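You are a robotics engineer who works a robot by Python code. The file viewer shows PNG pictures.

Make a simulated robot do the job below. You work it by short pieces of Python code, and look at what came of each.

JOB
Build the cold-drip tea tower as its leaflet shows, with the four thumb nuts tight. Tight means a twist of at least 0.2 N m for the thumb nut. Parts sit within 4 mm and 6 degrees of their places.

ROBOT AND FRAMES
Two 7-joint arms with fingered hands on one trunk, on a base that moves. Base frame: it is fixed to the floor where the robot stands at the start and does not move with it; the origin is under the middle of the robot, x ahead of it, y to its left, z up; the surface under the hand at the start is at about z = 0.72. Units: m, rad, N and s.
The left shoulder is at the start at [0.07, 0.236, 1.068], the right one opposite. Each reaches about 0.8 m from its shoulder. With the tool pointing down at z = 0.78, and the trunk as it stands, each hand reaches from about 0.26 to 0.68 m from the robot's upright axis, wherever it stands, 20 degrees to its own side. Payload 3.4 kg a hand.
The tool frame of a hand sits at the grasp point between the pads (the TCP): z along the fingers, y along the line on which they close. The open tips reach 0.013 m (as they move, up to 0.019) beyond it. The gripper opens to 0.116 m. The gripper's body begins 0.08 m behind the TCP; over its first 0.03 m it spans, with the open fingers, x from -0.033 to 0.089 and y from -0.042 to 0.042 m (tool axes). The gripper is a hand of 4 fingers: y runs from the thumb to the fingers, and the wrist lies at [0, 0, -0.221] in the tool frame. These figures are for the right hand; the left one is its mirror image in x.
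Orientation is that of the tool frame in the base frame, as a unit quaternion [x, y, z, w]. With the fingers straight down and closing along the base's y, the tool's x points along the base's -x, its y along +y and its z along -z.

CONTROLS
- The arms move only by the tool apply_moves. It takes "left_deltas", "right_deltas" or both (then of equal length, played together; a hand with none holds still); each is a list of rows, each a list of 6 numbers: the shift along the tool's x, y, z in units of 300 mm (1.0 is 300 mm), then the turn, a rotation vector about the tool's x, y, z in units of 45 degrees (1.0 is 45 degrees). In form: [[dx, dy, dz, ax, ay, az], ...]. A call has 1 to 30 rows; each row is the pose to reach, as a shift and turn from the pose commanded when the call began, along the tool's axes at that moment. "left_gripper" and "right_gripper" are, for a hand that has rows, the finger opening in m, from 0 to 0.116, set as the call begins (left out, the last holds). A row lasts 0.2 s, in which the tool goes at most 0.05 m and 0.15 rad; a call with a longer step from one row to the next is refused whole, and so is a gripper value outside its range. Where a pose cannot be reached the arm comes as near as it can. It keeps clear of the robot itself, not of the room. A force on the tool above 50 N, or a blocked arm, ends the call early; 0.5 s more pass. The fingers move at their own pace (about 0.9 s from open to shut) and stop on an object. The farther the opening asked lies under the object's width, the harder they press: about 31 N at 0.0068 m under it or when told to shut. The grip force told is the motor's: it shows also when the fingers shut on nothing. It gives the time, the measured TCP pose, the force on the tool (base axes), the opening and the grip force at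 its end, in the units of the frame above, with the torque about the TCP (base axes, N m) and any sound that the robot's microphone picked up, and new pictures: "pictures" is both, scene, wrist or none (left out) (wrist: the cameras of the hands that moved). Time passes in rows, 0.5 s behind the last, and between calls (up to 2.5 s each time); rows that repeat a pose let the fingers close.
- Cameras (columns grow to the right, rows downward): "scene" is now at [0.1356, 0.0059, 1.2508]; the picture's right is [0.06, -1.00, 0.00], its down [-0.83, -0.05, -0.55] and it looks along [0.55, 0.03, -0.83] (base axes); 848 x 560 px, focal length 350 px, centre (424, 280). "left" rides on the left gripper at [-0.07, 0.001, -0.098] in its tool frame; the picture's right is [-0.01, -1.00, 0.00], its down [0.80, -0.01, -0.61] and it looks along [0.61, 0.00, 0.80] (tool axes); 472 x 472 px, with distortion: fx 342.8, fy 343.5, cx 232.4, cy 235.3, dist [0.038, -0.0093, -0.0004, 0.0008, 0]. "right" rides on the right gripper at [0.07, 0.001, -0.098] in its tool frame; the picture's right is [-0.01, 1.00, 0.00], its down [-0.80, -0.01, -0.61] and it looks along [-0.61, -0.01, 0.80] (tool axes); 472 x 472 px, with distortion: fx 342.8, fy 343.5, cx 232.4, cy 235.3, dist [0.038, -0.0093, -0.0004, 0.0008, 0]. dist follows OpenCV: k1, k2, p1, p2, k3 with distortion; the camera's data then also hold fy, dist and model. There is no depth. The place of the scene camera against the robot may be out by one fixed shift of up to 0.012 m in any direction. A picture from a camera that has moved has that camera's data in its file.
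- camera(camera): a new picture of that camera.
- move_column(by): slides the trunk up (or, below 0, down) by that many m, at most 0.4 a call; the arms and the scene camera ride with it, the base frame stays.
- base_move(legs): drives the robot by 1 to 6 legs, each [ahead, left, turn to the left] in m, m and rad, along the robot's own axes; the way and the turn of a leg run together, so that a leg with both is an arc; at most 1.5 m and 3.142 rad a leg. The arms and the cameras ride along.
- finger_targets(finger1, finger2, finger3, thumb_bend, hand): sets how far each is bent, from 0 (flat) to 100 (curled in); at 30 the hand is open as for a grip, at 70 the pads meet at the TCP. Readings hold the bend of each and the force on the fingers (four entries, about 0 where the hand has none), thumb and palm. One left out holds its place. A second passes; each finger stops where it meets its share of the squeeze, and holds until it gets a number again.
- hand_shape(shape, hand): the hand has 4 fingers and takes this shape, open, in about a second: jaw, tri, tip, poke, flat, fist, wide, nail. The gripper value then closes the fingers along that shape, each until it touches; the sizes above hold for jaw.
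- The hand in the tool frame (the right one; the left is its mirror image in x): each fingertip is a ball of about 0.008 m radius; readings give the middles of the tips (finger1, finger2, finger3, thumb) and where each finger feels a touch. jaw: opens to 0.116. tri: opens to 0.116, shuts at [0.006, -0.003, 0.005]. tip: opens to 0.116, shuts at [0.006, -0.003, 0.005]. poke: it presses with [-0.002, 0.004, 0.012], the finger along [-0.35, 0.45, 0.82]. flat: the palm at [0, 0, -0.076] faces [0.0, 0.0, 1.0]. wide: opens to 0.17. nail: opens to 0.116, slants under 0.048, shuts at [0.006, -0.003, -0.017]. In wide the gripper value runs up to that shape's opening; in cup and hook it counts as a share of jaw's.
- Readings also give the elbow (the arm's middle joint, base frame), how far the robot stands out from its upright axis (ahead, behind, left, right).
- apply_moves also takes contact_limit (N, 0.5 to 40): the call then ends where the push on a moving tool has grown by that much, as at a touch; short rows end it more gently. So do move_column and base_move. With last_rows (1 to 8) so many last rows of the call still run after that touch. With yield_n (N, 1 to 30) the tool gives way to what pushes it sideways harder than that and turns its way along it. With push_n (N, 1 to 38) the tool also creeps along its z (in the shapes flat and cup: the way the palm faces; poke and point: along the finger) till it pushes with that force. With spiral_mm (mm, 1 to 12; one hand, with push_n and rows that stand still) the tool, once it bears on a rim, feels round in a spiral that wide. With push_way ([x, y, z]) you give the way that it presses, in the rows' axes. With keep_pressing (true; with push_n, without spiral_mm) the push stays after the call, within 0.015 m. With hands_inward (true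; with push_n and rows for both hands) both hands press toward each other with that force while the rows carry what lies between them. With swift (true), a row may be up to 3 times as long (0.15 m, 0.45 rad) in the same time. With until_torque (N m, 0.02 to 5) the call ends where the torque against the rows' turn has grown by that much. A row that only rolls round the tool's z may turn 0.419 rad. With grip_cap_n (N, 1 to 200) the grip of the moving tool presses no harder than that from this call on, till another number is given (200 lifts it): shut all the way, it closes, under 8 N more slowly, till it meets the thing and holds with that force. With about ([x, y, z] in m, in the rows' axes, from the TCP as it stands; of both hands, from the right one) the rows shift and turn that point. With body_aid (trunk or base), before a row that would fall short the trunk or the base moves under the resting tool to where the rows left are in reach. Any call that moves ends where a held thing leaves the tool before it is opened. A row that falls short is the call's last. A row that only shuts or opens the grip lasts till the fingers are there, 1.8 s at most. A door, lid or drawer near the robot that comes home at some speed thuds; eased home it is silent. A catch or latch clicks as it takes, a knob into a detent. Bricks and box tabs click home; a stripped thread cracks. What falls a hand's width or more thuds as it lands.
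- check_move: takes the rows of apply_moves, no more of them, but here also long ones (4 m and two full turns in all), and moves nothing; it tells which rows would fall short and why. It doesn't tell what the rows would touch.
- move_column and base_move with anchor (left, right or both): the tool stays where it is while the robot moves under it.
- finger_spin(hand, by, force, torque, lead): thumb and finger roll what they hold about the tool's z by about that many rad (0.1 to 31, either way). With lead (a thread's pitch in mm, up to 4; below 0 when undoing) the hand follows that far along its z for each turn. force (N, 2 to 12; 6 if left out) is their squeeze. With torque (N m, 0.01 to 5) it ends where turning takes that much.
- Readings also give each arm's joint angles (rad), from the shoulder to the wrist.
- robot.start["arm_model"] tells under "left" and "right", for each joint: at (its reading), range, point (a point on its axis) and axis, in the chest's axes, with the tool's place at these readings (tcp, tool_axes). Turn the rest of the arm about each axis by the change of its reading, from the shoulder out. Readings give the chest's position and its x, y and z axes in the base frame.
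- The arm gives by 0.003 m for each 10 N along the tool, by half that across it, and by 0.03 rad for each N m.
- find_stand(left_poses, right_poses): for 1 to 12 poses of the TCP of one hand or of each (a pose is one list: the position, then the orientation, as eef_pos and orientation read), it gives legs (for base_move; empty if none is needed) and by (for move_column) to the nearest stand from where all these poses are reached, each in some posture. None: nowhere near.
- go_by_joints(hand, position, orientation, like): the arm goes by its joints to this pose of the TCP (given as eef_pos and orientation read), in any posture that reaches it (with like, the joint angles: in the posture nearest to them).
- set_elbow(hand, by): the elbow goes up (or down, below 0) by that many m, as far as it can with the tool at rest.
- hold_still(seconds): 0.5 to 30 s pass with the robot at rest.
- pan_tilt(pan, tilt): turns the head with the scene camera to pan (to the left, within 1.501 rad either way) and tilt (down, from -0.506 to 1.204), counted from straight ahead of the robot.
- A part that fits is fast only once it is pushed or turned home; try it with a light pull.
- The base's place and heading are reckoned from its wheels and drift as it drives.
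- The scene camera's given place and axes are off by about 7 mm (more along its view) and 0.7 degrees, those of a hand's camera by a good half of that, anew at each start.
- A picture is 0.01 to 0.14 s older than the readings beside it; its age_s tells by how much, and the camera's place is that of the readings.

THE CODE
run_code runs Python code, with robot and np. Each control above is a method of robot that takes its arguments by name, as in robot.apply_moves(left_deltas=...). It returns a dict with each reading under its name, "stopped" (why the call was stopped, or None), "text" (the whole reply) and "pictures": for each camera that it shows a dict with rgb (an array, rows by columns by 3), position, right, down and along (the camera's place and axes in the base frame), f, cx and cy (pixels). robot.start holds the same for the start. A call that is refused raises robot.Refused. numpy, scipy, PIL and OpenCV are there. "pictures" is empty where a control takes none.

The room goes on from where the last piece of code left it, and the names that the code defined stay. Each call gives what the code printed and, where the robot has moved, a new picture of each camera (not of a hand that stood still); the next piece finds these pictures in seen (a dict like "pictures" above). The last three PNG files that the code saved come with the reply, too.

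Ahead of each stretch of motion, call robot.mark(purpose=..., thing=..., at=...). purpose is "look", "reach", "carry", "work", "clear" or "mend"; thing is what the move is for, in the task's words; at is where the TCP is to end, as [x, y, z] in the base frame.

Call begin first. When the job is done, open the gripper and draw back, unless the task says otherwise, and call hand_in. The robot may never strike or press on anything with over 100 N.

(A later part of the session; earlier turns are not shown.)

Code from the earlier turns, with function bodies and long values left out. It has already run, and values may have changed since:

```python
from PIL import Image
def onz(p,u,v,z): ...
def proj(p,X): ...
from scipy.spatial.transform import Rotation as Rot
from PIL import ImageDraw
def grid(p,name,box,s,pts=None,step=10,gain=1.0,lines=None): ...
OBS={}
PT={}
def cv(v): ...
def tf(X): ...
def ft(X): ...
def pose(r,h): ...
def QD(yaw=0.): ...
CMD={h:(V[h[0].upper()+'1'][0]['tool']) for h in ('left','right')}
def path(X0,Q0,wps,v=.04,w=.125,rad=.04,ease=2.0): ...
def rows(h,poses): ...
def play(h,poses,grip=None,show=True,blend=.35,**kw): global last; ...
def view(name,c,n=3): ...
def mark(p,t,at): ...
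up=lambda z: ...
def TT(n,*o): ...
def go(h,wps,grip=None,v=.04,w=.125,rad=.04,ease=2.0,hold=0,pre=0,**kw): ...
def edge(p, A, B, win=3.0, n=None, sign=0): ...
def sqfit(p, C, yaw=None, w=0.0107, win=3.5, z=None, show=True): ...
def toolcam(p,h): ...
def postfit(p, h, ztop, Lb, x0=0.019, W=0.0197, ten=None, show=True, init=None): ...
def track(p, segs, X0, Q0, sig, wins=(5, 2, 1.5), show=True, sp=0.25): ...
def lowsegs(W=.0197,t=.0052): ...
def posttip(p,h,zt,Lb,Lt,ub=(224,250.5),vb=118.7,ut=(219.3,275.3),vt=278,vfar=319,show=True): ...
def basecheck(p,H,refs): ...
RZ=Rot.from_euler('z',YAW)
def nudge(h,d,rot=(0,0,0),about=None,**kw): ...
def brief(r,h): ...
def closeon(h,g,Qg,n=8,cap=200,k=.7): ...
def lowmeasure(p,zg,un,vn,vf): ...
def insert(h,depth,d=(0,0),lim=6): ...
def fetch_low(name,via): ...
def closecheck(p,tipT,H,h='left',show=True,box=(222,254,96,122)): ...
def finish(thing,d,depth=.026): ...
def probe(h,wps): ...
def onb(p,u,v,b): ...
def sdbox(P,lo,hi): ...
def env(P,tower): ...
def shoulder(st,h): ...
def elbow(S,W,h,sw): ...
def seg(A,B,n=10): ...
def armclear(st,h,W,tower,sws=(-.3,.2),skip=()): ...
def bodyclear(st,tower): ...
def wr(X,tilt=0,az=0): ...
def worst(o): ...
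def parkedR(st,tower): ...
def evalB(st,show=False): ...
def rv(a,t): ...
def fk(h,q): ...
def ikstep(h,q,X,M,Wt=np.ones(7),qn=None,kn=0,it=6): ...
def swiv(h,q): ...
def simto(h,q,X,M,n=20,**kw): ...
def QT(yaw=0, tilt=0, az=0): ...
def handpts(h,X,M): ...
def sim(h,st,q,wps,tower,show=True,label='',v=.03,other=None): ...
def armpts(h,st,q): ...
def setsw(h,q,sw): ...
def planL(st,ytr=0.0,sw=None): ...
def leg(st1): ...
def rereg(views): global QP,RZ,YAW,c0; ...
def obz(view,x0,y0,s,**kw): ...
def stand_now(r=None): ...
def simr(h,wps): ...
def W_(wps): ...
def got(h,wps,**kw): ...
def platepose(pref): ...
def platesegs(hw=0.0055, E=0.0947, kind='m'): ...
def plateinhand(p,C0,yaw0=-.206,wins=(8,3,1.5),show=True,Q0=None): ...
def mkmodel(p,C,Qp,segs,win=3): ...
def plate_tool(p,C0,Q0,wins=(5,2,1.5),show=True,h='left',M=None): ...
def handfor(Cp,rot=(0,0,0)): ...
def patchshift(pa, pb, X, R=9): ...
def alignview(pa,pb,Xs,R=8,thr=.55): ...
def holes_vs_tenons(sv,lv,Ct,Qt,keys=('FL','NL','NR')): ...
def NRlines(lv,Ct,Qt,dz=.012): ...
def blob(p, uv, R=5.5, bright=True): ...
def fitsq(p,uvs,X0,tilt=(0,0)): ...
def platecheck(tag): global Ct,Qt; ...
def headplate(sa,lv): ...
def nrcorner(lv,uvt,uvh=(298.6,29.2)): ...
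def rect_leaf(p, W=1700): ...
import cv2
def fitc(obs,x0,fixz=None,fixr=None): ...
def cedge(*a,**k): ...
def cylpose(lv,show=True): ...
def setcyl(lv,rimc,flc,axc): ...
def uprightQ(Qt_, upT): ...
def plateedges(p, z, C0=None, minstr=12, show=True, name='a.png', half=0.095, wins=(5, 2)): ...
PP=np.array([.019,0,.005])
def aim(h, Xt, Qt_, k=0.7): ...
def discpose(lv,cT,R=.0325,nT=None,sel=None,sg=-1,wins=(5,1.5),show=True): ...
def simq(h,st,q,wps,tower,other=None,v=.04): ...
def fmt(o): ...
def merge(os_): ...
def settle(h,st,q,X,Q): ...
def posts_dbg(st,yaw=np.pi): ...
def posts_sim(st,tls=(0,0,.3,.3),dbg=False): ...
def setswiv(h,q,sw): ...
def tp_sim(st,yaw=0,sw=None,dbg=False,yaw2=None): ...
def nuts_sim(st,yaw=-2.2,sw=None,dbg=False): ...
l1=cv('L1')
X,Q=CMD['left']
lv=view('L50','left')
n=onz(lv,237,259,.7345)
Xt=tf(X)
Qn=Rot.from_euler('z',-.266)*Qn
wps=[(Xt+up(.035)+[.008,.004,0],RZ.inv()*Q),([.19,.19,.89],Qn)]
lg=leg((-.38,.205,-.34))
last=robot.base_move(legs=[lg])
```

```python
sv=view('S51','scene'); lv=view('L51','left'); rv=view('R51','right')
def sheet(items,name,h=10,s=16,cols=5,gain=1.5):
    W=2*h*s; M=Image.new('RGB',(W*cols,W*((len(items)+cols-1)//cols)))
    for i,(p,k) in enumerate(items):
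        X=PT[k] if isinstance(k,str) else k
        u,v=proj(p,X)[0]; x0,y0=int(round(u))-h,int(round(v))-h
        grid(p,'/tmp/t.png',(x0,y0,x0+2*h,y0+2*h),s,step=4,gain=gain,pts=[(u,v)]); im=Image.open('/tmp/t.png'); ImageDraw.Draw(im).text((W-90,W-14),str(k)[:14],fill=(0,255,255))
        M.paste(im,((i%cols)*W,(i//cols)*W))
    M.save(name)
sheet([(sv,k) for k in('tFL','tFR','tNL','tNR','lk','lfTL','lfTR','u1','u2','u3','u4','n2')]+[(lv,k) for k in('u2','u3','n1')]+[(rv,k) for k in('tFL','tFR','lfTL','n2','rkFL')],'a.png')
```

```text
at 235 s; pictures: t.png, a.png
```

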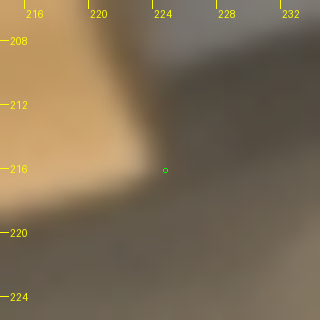

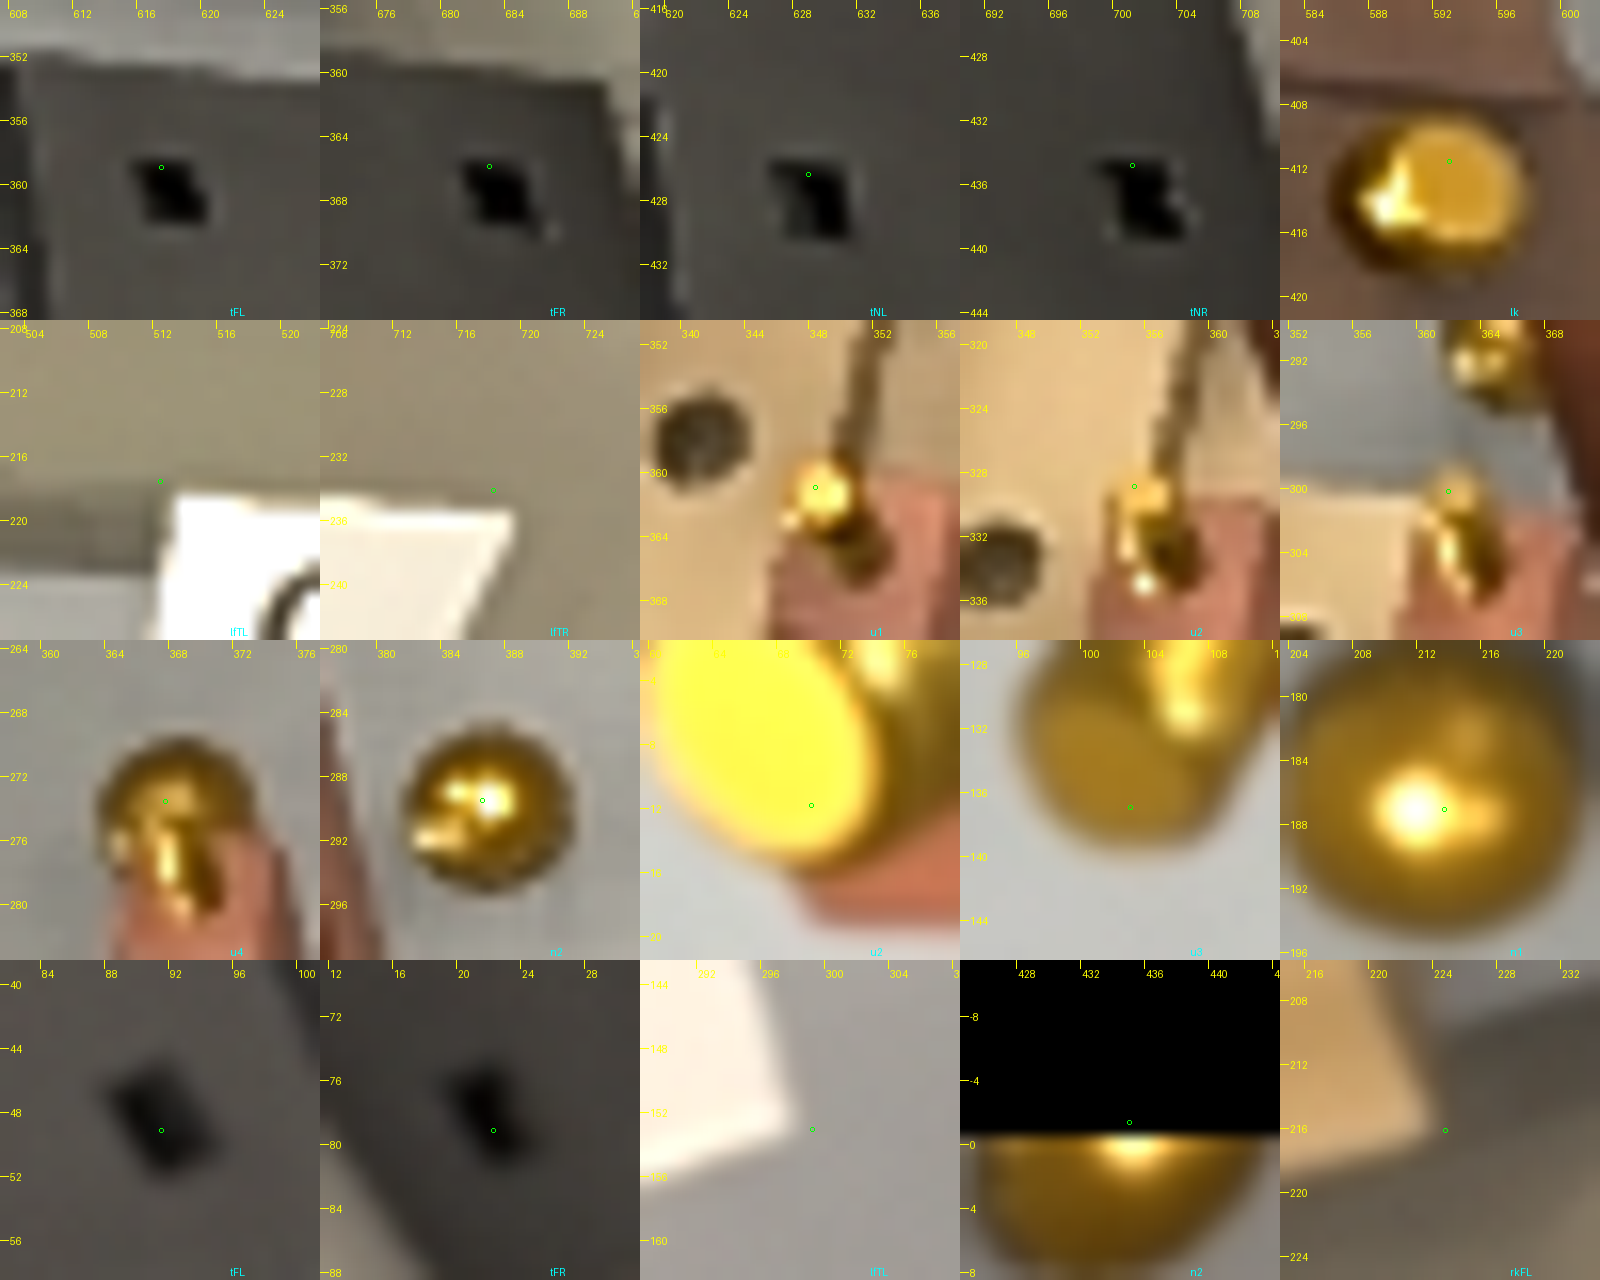

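```python
def obd(view,s=16,**kw):
    for k,d in kw.items(): OBS[(view,k)]=proj(cv(view),PT[k])[0]+np.array(d)/s
obd('S51',tFL=(9,24),tFR=(8,26),tNL=(4,26),tNR=(10,34),lfTL=(16,12),lfTR=(24,22),u1=(7,5),u2=(7,4),u3=(4,2),u4=(7,0),n2=(6,8))
obd('L51',u2=(-46,-70),u3=(-18,-35),n1=(-12,-9))
obd('R51',tFL=(-1,-13),tFR=(-6,-16),lfTL=(-15,1))
CYLt=dict(cyl=tf(PT['cyl']))
rereg(['S51','L51','R51'])
print(stand_now())
sv=cv('S51'); xp=plateedges(sv,.9235,[0,0,0],show=False,wins=(3,1.5))
print(tf(onz(cv('L51'),*OBS[('L51','u3')],.9437)),tf(onz(cv('L51'),*OBS[('L51','u2')],.9437)))
```

```text
drift [-0.0021 -0.0004 -0.0017] res [-0.1 -0.5  0.1 -0.5  0.2 -0.4 -0.  -0.8 -0.5 -0.  -0.5 -0.3 -0.3  0.5 -0.2  0.5 -0.   0.5 -0.1  0.6 -0.1 -0.   0.4  0.7 -0.8 -0.1 -0.  -0.2 -1.1 -0.5 -1.
 -0.3 -0.2 -1. ]
(np.float64(-0.3735696522996398), np.float64(0.20477960816778773), np.float64(-0.3401870688895293), 1.3885)
plate [-0.0012 -0.0008  0.0008 -0.0002] good per side [6, 8, 11, 10] of 56
[0.0548 0.3534 0.9437] [-0.0067  0.3535  0.9437]
at 235 s; pictures: none, as the robot has not moved
```

```python
def resample(ps,start,n):
    if len(ps)==n: return ps
    return ps+[ps[-1]]*(n-len(ps))
def go2(wl,wr,vl=.035,vr=.04,**kw):
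    global last
    pl=path(*CMD['left'],W_(wl),v=vl); pr=path(*CMD['right'],W_(wr),v=vr); n=max(len(pl),len(pr)); assert n<=30
    pl=pl+[pl[-1]]*(n-len(pl)); pr=pr+[pr[-1]]*(n-len(pr))
    a=dict(left_deltas=rows('left',pl),right_deltas=rows('right',pr)); t=robot.check_move(**a)['text']
    if 'every row' not in t.split('\n')[0]: raise RuntimeError(t)
    last=r=robot.apply_moves(**a,**kw)
    for h,ps in(('left',pl),('right',pr)):
        X,Q=pose(r,h); Xc,Qc=ps[-1]
        CMD[h]=(X,Q) if r['stopped'] or np.linalg.norm(X-Xc)>.006 else (Xc+.35*(X-Xc),Rot.concatenate([Qc,Q]).mean(weights=[.65,.35])); brief(r,h)
    return r
TOWER={'h':.94,'c':1.047}
Qg=QT(np.pi,-.1,np.pi); U=np.array([.1168,.353,.905]); g=U-Qg.apply(PP)
wl=[([.075,.375,1.02],Qg),(g+up(.06),Qg)]; wr=[([.02,-.19,1.22],QT(-.1)),([-.035,-.25,.98],QT(0))]
simr('left',wl); simr('right',wr)
```

```text
Traceback (most recent call last):
  File "code138", line 19, in <module>
    simr('left',wl); simr('right',wr)
    ~~~~^^^^^^^^^^^
  File "code54", line 8, in simr
    return sim(h,st,np.array(last[h+'_joint angles']),wps,TOWER,label='sim',other=armpts(o,st,np.array(last[o+'_joint angles'])))
                                                                                  ~~~~~~^^^^^^^^^^^^^^^^^^^^^^^^^^^^^^^^^^^^^^^^
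  File "code47", line 22, in armpts
    R2=Rot.from_euler('z',st[2]).as_matrix(); x,m,pts,_=fk(h,q); o=np.array([st[0],st[1],st[3]]); S,E,W=pts[[1,3,5]]@R2.T+o
                                                        ~~^^^^^
  File "code45", line 9, in fk
    p=Pm[i];a=Am[i]; pts.append(R_@p+t); axs.append(R_@a); Ri=rv(a,q[i]-at[i]); t=R_@(p-Ri@p)+t; R_=R_@Ri
                                                              ~~^^^^^^^^^^^^^^
TypeError: 'dict' object is not callable
at 235 s; pictures: none, as the robot has not moved
```

```python
rview=rv
def rv(a,t):
    K=np.array([[0,-a[2],a[1]],[a[2],0,-a[0]],[-a[1],a[0],0]]); return np.eye(3)+np.sin(t)*K+(1-np.cos(t))*K@K
x,m,_,_=fk('left',np.array(last['left_joint angles'])); st=stand_now(); print(Rot.from_euler('z',st[2]).apply(x)+[st[0]+.0067,st[1],st[3]], tf(pose(last,'left')[0]))
simr('left',wl); simr('right',wr)
```

```text
[0.0467 0.4322 1.0406] [0.0434 0.4321 1.0375]
sim err 0.000 jl 0.23 sw -0.06 E [-0.07  0.6   1.29] q [ 0.62  1.18 -1.16  1.98  0.96 -1.23 -0.39] {'micro': 0.045}
sim err 0.000 jl 0.16 sw 0.16 E [-0.31 -0.3   1.33] q [ 1.24  1.02 -1.72  1.58  1.38 -1.15 -1.29] {'wallR': 0.031}
at 235 s; pictures: none, as the robot has not moved
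```

```python
mark('reach','upper post 1',ft(g))
wr=[([.03,-.18,1.22],QT(-.1)),([-.025,-.24,.98],QT(0))]
r=go2(wl,wr,vl=.02,vr=.04)
lv=view('L52','left'); sv=view('S52','scene'); rw=view('R52','right')
grid(lv,'a.png',(170,60,310,260),5,step=10,gain=1.5,pts=proj(lv,PT['u4']))
```

```text
left t 239.7 tab [0.0958 0.3535 0.9706] lean [ 0.104 -0.005] yaw 3.140 F [0.0, 0.5, 0.0] T [0.02, 0.01, -0.03] gap 0.0366 ff [0.0, 0.0, 0.1, 0.1, 0.1, 0.0]
   q [0.618, 1.183, -1.15, 1.986, 0.965, -1.23, -0.398] elbow(tab) [-0.073  0.605  1.293] chest [0.0339, 0.2545, 1.3899]
right t 239.7 tab [-0.0252 -0.2398  0.9801] lean [-0.     0.002] yaw -0.002 F [0.1, 0.1, -0.3] T [0.01, -0.02, -0.01] gap 0.1159 ff [0.0, 0.0, 0.0, 0.0, 0.1, 0.1]
   q [1.239, 0.969, -1.71, 1.559, 1.372, -1.159, -1.264] elbow(tab) [-0.3   -0.296  1.327] chest [0.0339, 0.2545, 1.3899]
at 240 s; pictures: scene, right, left, a.png
```

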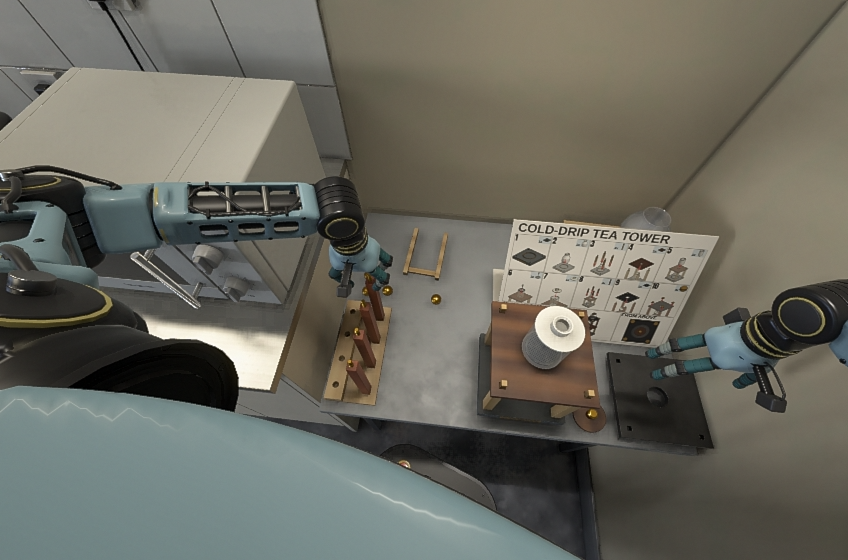

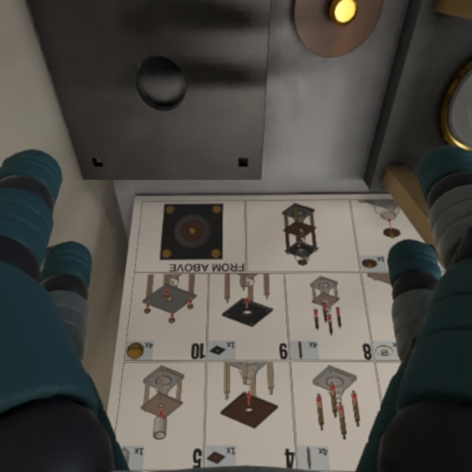

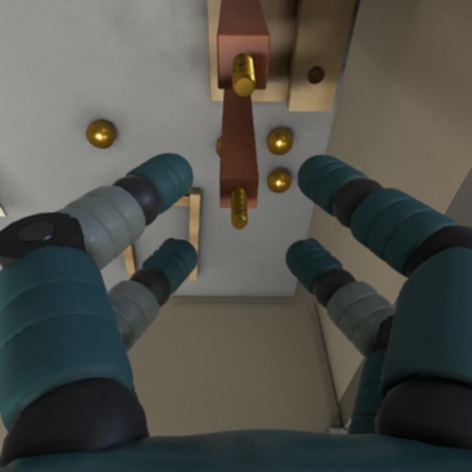

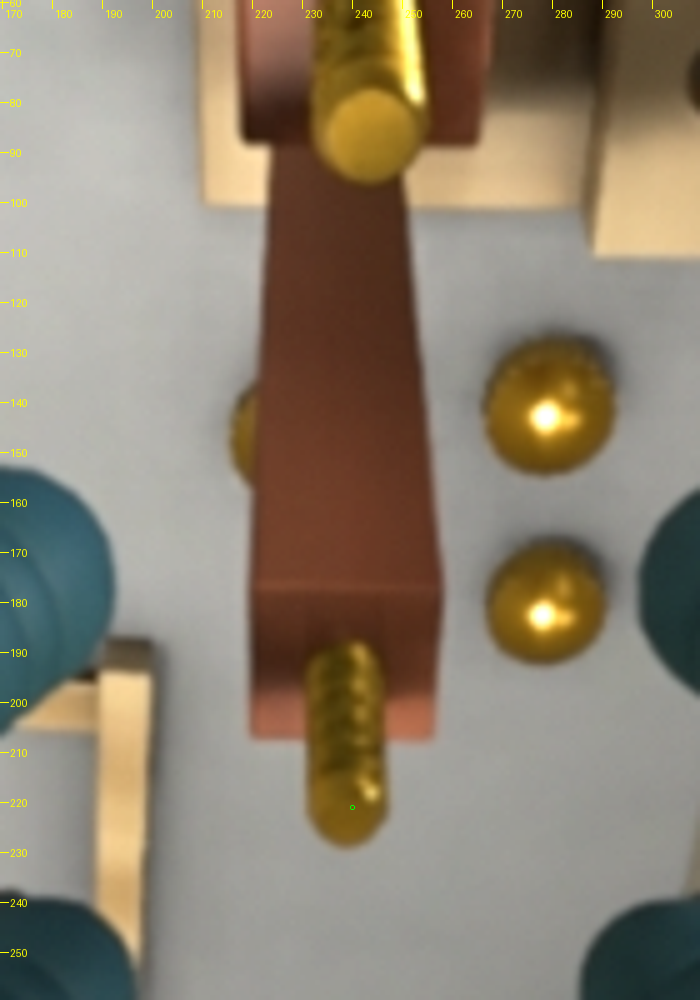

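```python
for z in(.919,.921,.923):
    P=[tf(onz(lv,*uv,z)) for uv in[(219.5,176),(258.3,176),(256.5,207.5),(219.3,207.5)]]; print(z,np.mean(P,0),np.linalg.norm(P[0]-P[1]),np.linalg.norm(P[1]-P[2]))
print(tf(onz(lv,238.8,222,.9437)),tf(onz(lv,243.7,86.3,.9437)))
grid(lv,'a.png',(210,25,280,105),12,step=5,gain=1.7)
im=Image.fromarray(rw['rgb']).crop((110,190,410,472)).rotate(180).resize((1200,1128),Image.LANCZOS); Image.fromarray(np.clip(np.array(im)*1.6,0,255).astype(np.uint8)).save('b.png')
```

```text
0.919 [0.1186 0.3526 0.919 ] 0.01943390174388924 0.02013299319386948
0.921 [0.1171 0.3526 0.921 ] 0.01916616380303021 0.01985562397526927
0.923 [0.1157 0.3525 0.923 ] 0.01889842586217113 0.019578254756669057
[0.1174 0.3525 0.9437] [0.056  0.3527 0.9437]
at 240 s; pictures: a.png, b.png
```

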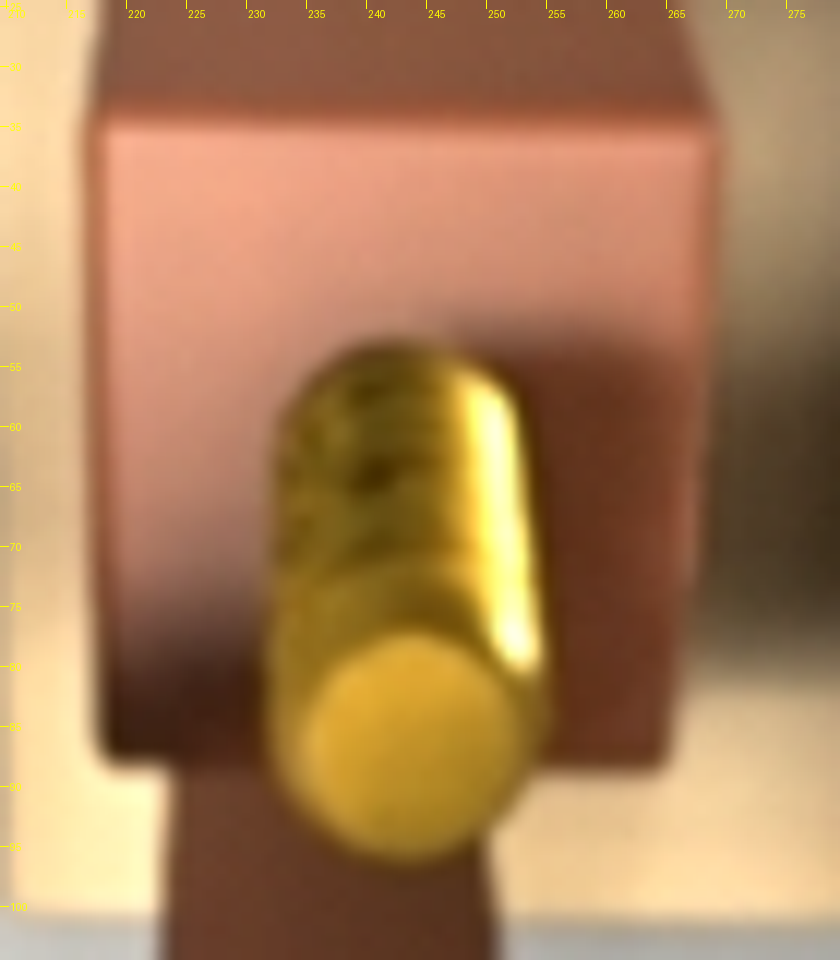

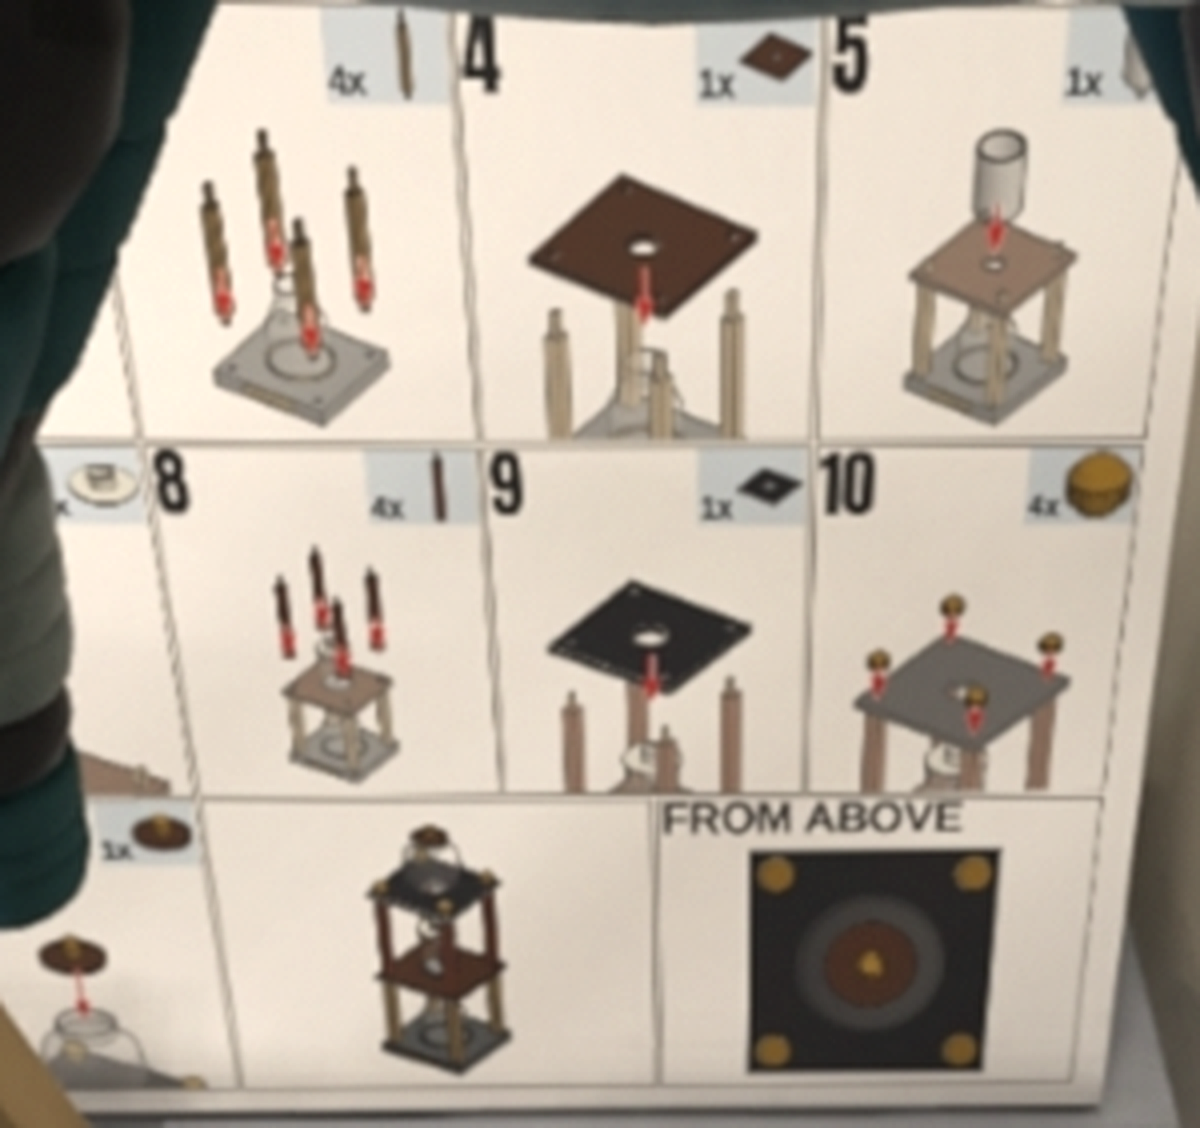

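```python
def rectface(p,O,U,Vv,W,H):
    u,v=np.meshgrid(np.linspace(0,1,W),np.linspace(0,1,H)); P=np.array(O)+u[...,None]*np.array(U)+v[...,None]*np.array(Vv)
    uv=proj(p,RZ.apply(P.reshape(-1,3))+ft([0,0,0.])).reshape(H,W,2).astype(np.float32); return cv2.remap(p['rgb'],uv[...,0],uv[...,1],cv2.INTER_CUBIC)
ims=[]
for n in('S0','S1','S52','S24'):
    p=cv(n); ims.append(np.hstack([rectface(p,[-.098,.12,.78],[0,-.24,0],[0,0,-.075],720,225),rectface(p,[-.111,-.19,.78],[0,-.24,0],[0,0,-.075],720,225)]))
Image.fromarray(np.clip(np.vstack(ims)*1.8,0,255).astype(np.uint8)).save('a.png')
# stack many still pictures of the right camera for a cleaner leaflet view
ps_=[robot.camera(camera='right')['pictures']['right']['rgb'].astype(float) for _ in range(8)]; A=np.mean(ps_,0)
im=Image.fromarray(np.clip(A*1.7,0,255).astype(np.uint8)); M=Image.new('RGB',(1500,900))
for i,b in enumerate([(215,280,285,335),(300,355,375,410),(130,280,205,335),(270,195,330,270),(210,370,290,435)]):
    M.paste(im.crop(b).rotate(180).resize((500,int(500*(b[3]-b[1])/(b[2]-b[0]))),Image.BICUBIC),((i%3)*500,(i//3)*380))
M.save('b.png')
```

```text
at 240 s; pictures: a.png, b.png
```

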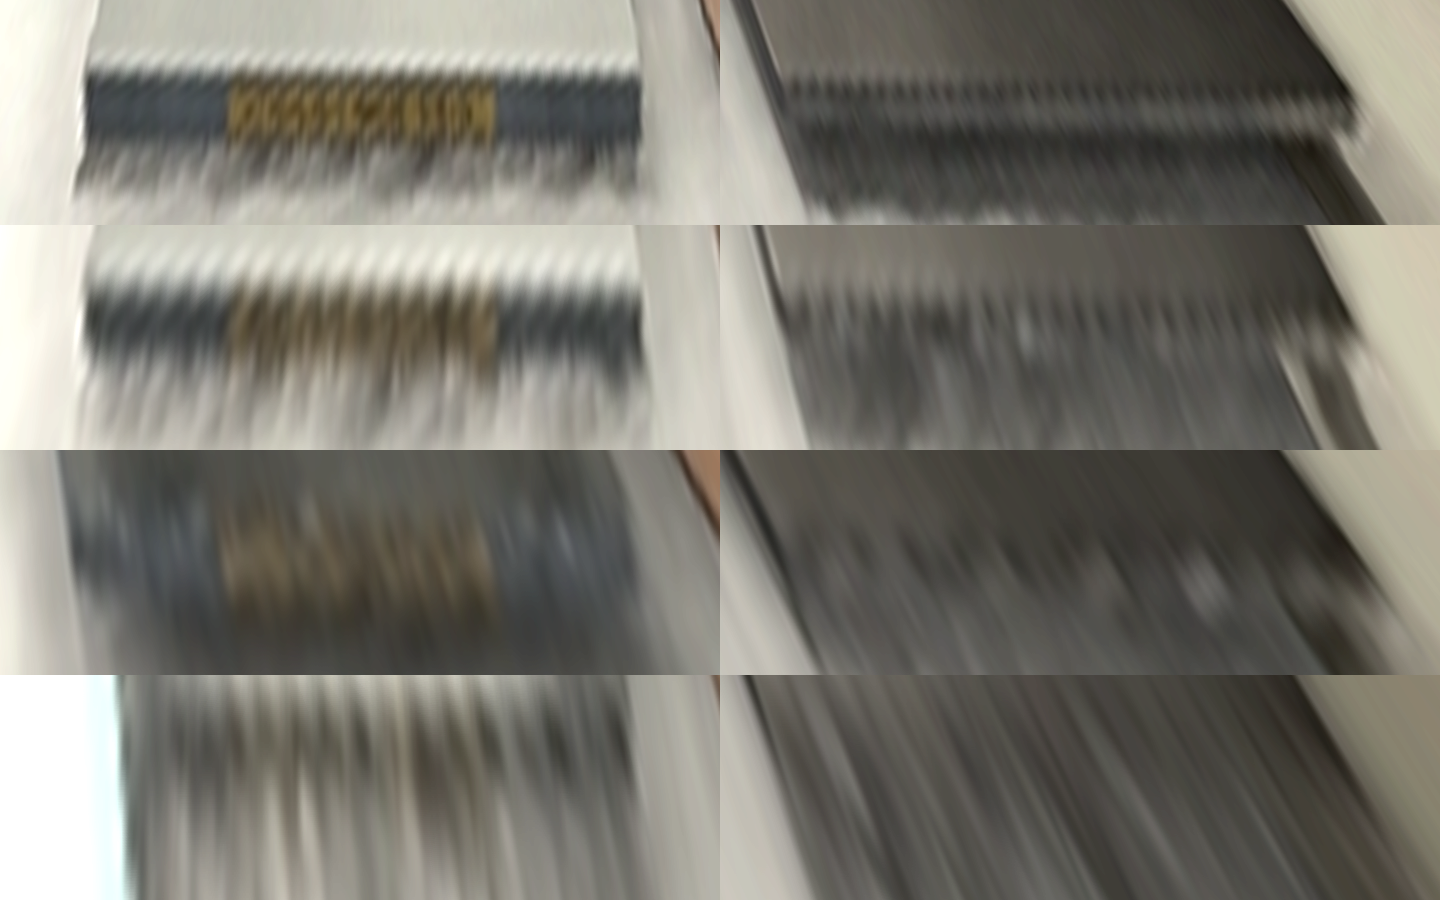

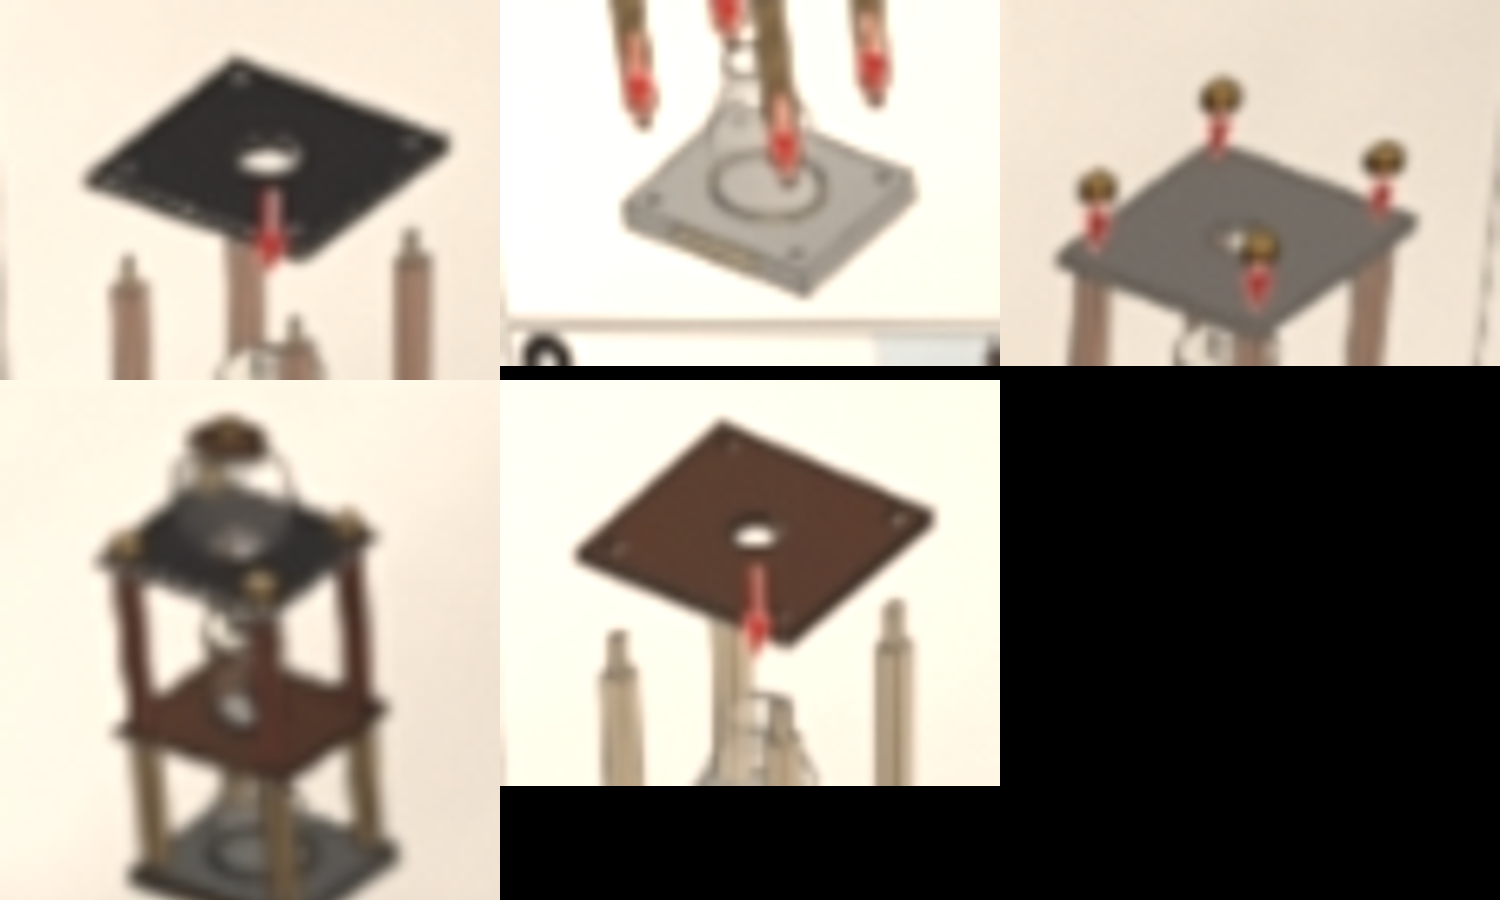

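```python
U=np.array([.1173,.3526,.905]); g=U-Qg.apply(PP)
r=go('left',[aim('left',g,Qg)],v=.018,ease=2)
lv=view('L53','left'); X,Q=lv['tool']; print('pinch',tf(X+Q.apply(PP)))
PW=.00975
def postsegs(bottom=False,vis=(-.17,-.045)):
    S=[([-PW,-.008,0],[-PW,.008,0]),([PW,-.009,0],[PW,-.006,0]),([PW,.006,0],[PW,.009,0]),([-.008,-PW,0],[.008,-PW,0]),([-.008,PW,0],[.008,PW,0])]
    for z0 in np.linspace(vis[0],vis[1],5):
        S+=[([-PW,s*PW,z0],[-PW,s*PW,z0+.015]) for s in(-1,1)]
    if bottom: S+=[([-PW,-.008,-.19],[-PW,.008,-.19])]
    return S
def drawsegs(p,S,X,Q): return [proj(p,X+Q.apply(np.array([s[0],s[1]]))) for s in S]
grid(lv,'a.png',(180,90,300,350),4,step=10,gain=1.7,lines=drawsegs(lv,postsegs(True),ft([U[0],U[1],.921]),RZ))
```

```text
left t 241.3 tab [0.098  0.3533 0.9071] lean [0.102 0.005] yaw 3.139 F [0.2, -0.2, -0.5] T [0.0, -0.02, 0.01] gap 0.0366 ff [0.0, 0.1, 0.1, 0.0, 0.0, 0.0]
   q [0.555, 1.065, -1.199, 1.803, 0.871, -1.127, -0.419] elbow(tab) [-0.069  0.584  1.264] chest [0.034, 0.2543, 1.3899]
pinch [0.1169 0.3531 0.9048]
at 241 s; pictures: scene, left, a.png
```

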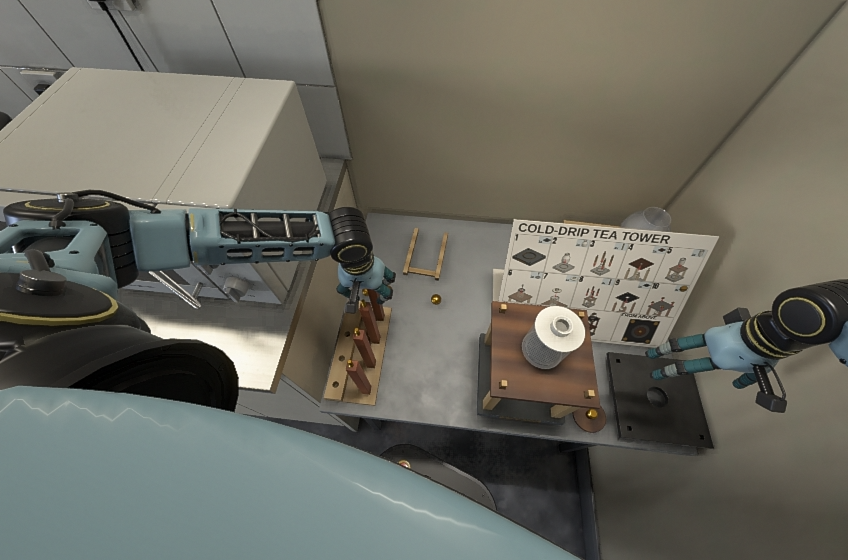

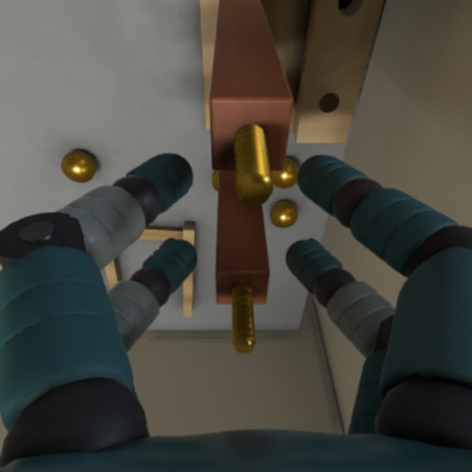

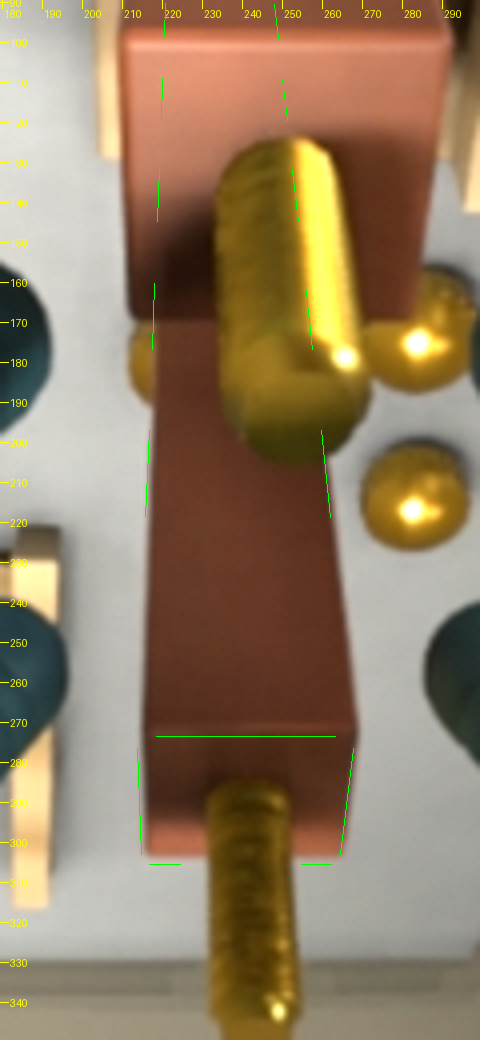

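```python
U=np.array([.1166,.3530,.905]); g=U-Qg.apply(PP)
r=closeon('left',ft(g),RZ*Qg,n=8,cap=200)
print(r['left_grip_force'],r['left_fingertips'])
lv=view('L54','left'); X,Q=lv['tool']; pT=Q.inv().apply(ft([U[0],U[1],.9205])-X); pQ=Q.inv()*RZ
```

```text
left t 243.5 tab [0.0981 0.3531 0.9072] lean [0.102 0.005] yaw 3.139 F [-0.7, 0.4, -1.1] T [-0.01, 0.0, -0.01] gap 0.0055 ff [0.0, 27.0, 27.1, 0.0, 0.0, 0.0]
   q [0.557, 1.065, -1.199, 1.805, 0.869, -1.127, -0.417] elbow(tab) [-0.069  0.584  1.264] chest [0.0341, 0.2544, 1.3899]
   | left_touch: [-, [0.019, 0.0095, 0.0041], [0.0196, -0.0097, 0.0034], -]
31.0 [[-0.0187, 0.0057, 0.0044], [0.0189, 0.0148, 0.0039], [0.0194, -0.0145, 0.004], [-0.0172, -0.0026, 0.0028]]
at 244 s; pictures: scene, left
```

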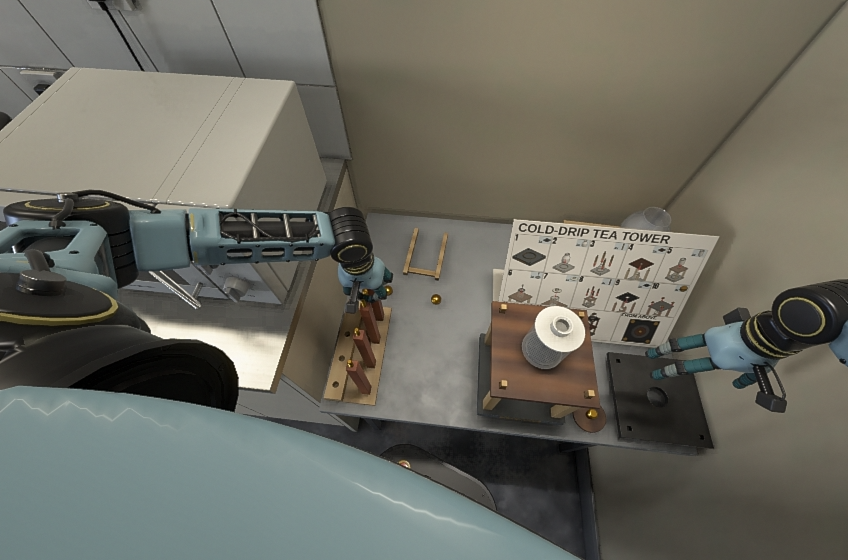

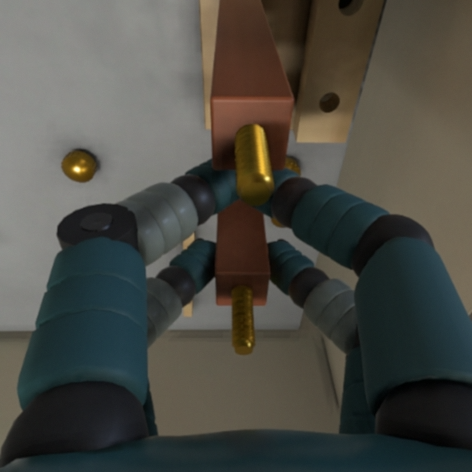

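```python
TN={'FR':np.array([.074,-.075,.9415]),'FL':np.array([.074,.075,.9415]),'NR':np.array([-.076,-.075,.9415]),'NL':np.array([-.076,.075,.9415])}
def carrypost(key,via,gap=.010):
    X,Q=CMD['left']; Qt_=RZ.inv()*Q; off=-Qt_.apply(PP)
    t=TN[key]+up(gap+.174)+off
    mark('carry','upper post',ft(t+up(-gap-.018)))
    ps=[(X+up(z),Q) for z in(.002,.007,.015,.026)]+path(X+up(.026),Q,W_([(tf(X)+up(.06),Qt_)]+[(np.array(v)+off,Qt_) for v in via]+[(t+up(.012),Qt_),(t,Qt_)]),v=.033,rad=.05,ease=2)
    tx=robot.check_move(left_deltas=rows('left',ps))['text']; assert tx.startswith('every row'),tx
    simr('left',[(tf(x),RZ.inv()*q) for x,q in ps[3::3]]); return play('left',ps)
r=carrypost('FR',[[.117,.22,1.125],[.108,.10,1.15],[.095,-.03,1.15]])
lv=view('L55','left'); sv=view('S55','scene'); X,Q=lv['tool']
grid(lv,'a.png',(205,40,265,130),12,step=5,gain=1.7,lines=drawsegs(lv,postsegs(True),X+Q.apply(pT),Q*pQ))
grid(sv,'b.png',(540,230,680,370),7,step=10,gain=1.5)
```

```text
sim err 0.000 jl 0.12 sw -0.51 E [-0.03  0.22  1.33] q [ 1.28 -0.28 -1.22  0.92  0.98 -1.71 -0.13] {'micro': 0.033, 'uposts': 0.058}
left t 249.4 tab [ 0.0548 -0.0763  1.13  ] lean [ 0.1   -0.001] yaw 3.140 F [-0.5, 0.6, -1.0] T [0.01, 0.03, 0.0] gap 0.0055 ff [0.0, 27.0, 27.0, 0.1, 0.0, 0.1]
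   q [1.312, -0.271, -1.304, 0.911, 1.063, -1.658, -0.113] elbow(tab) [-0.03   0.229  1.333] chest [0.0345, 0.2521, 1.3891]
   | left_touch: [-, [0.0193, 0.0098, 0.004], [0.0184, -0.0088, 0.0041], -]
at 249 s; pictures: scene, left, a.png, b.png
```

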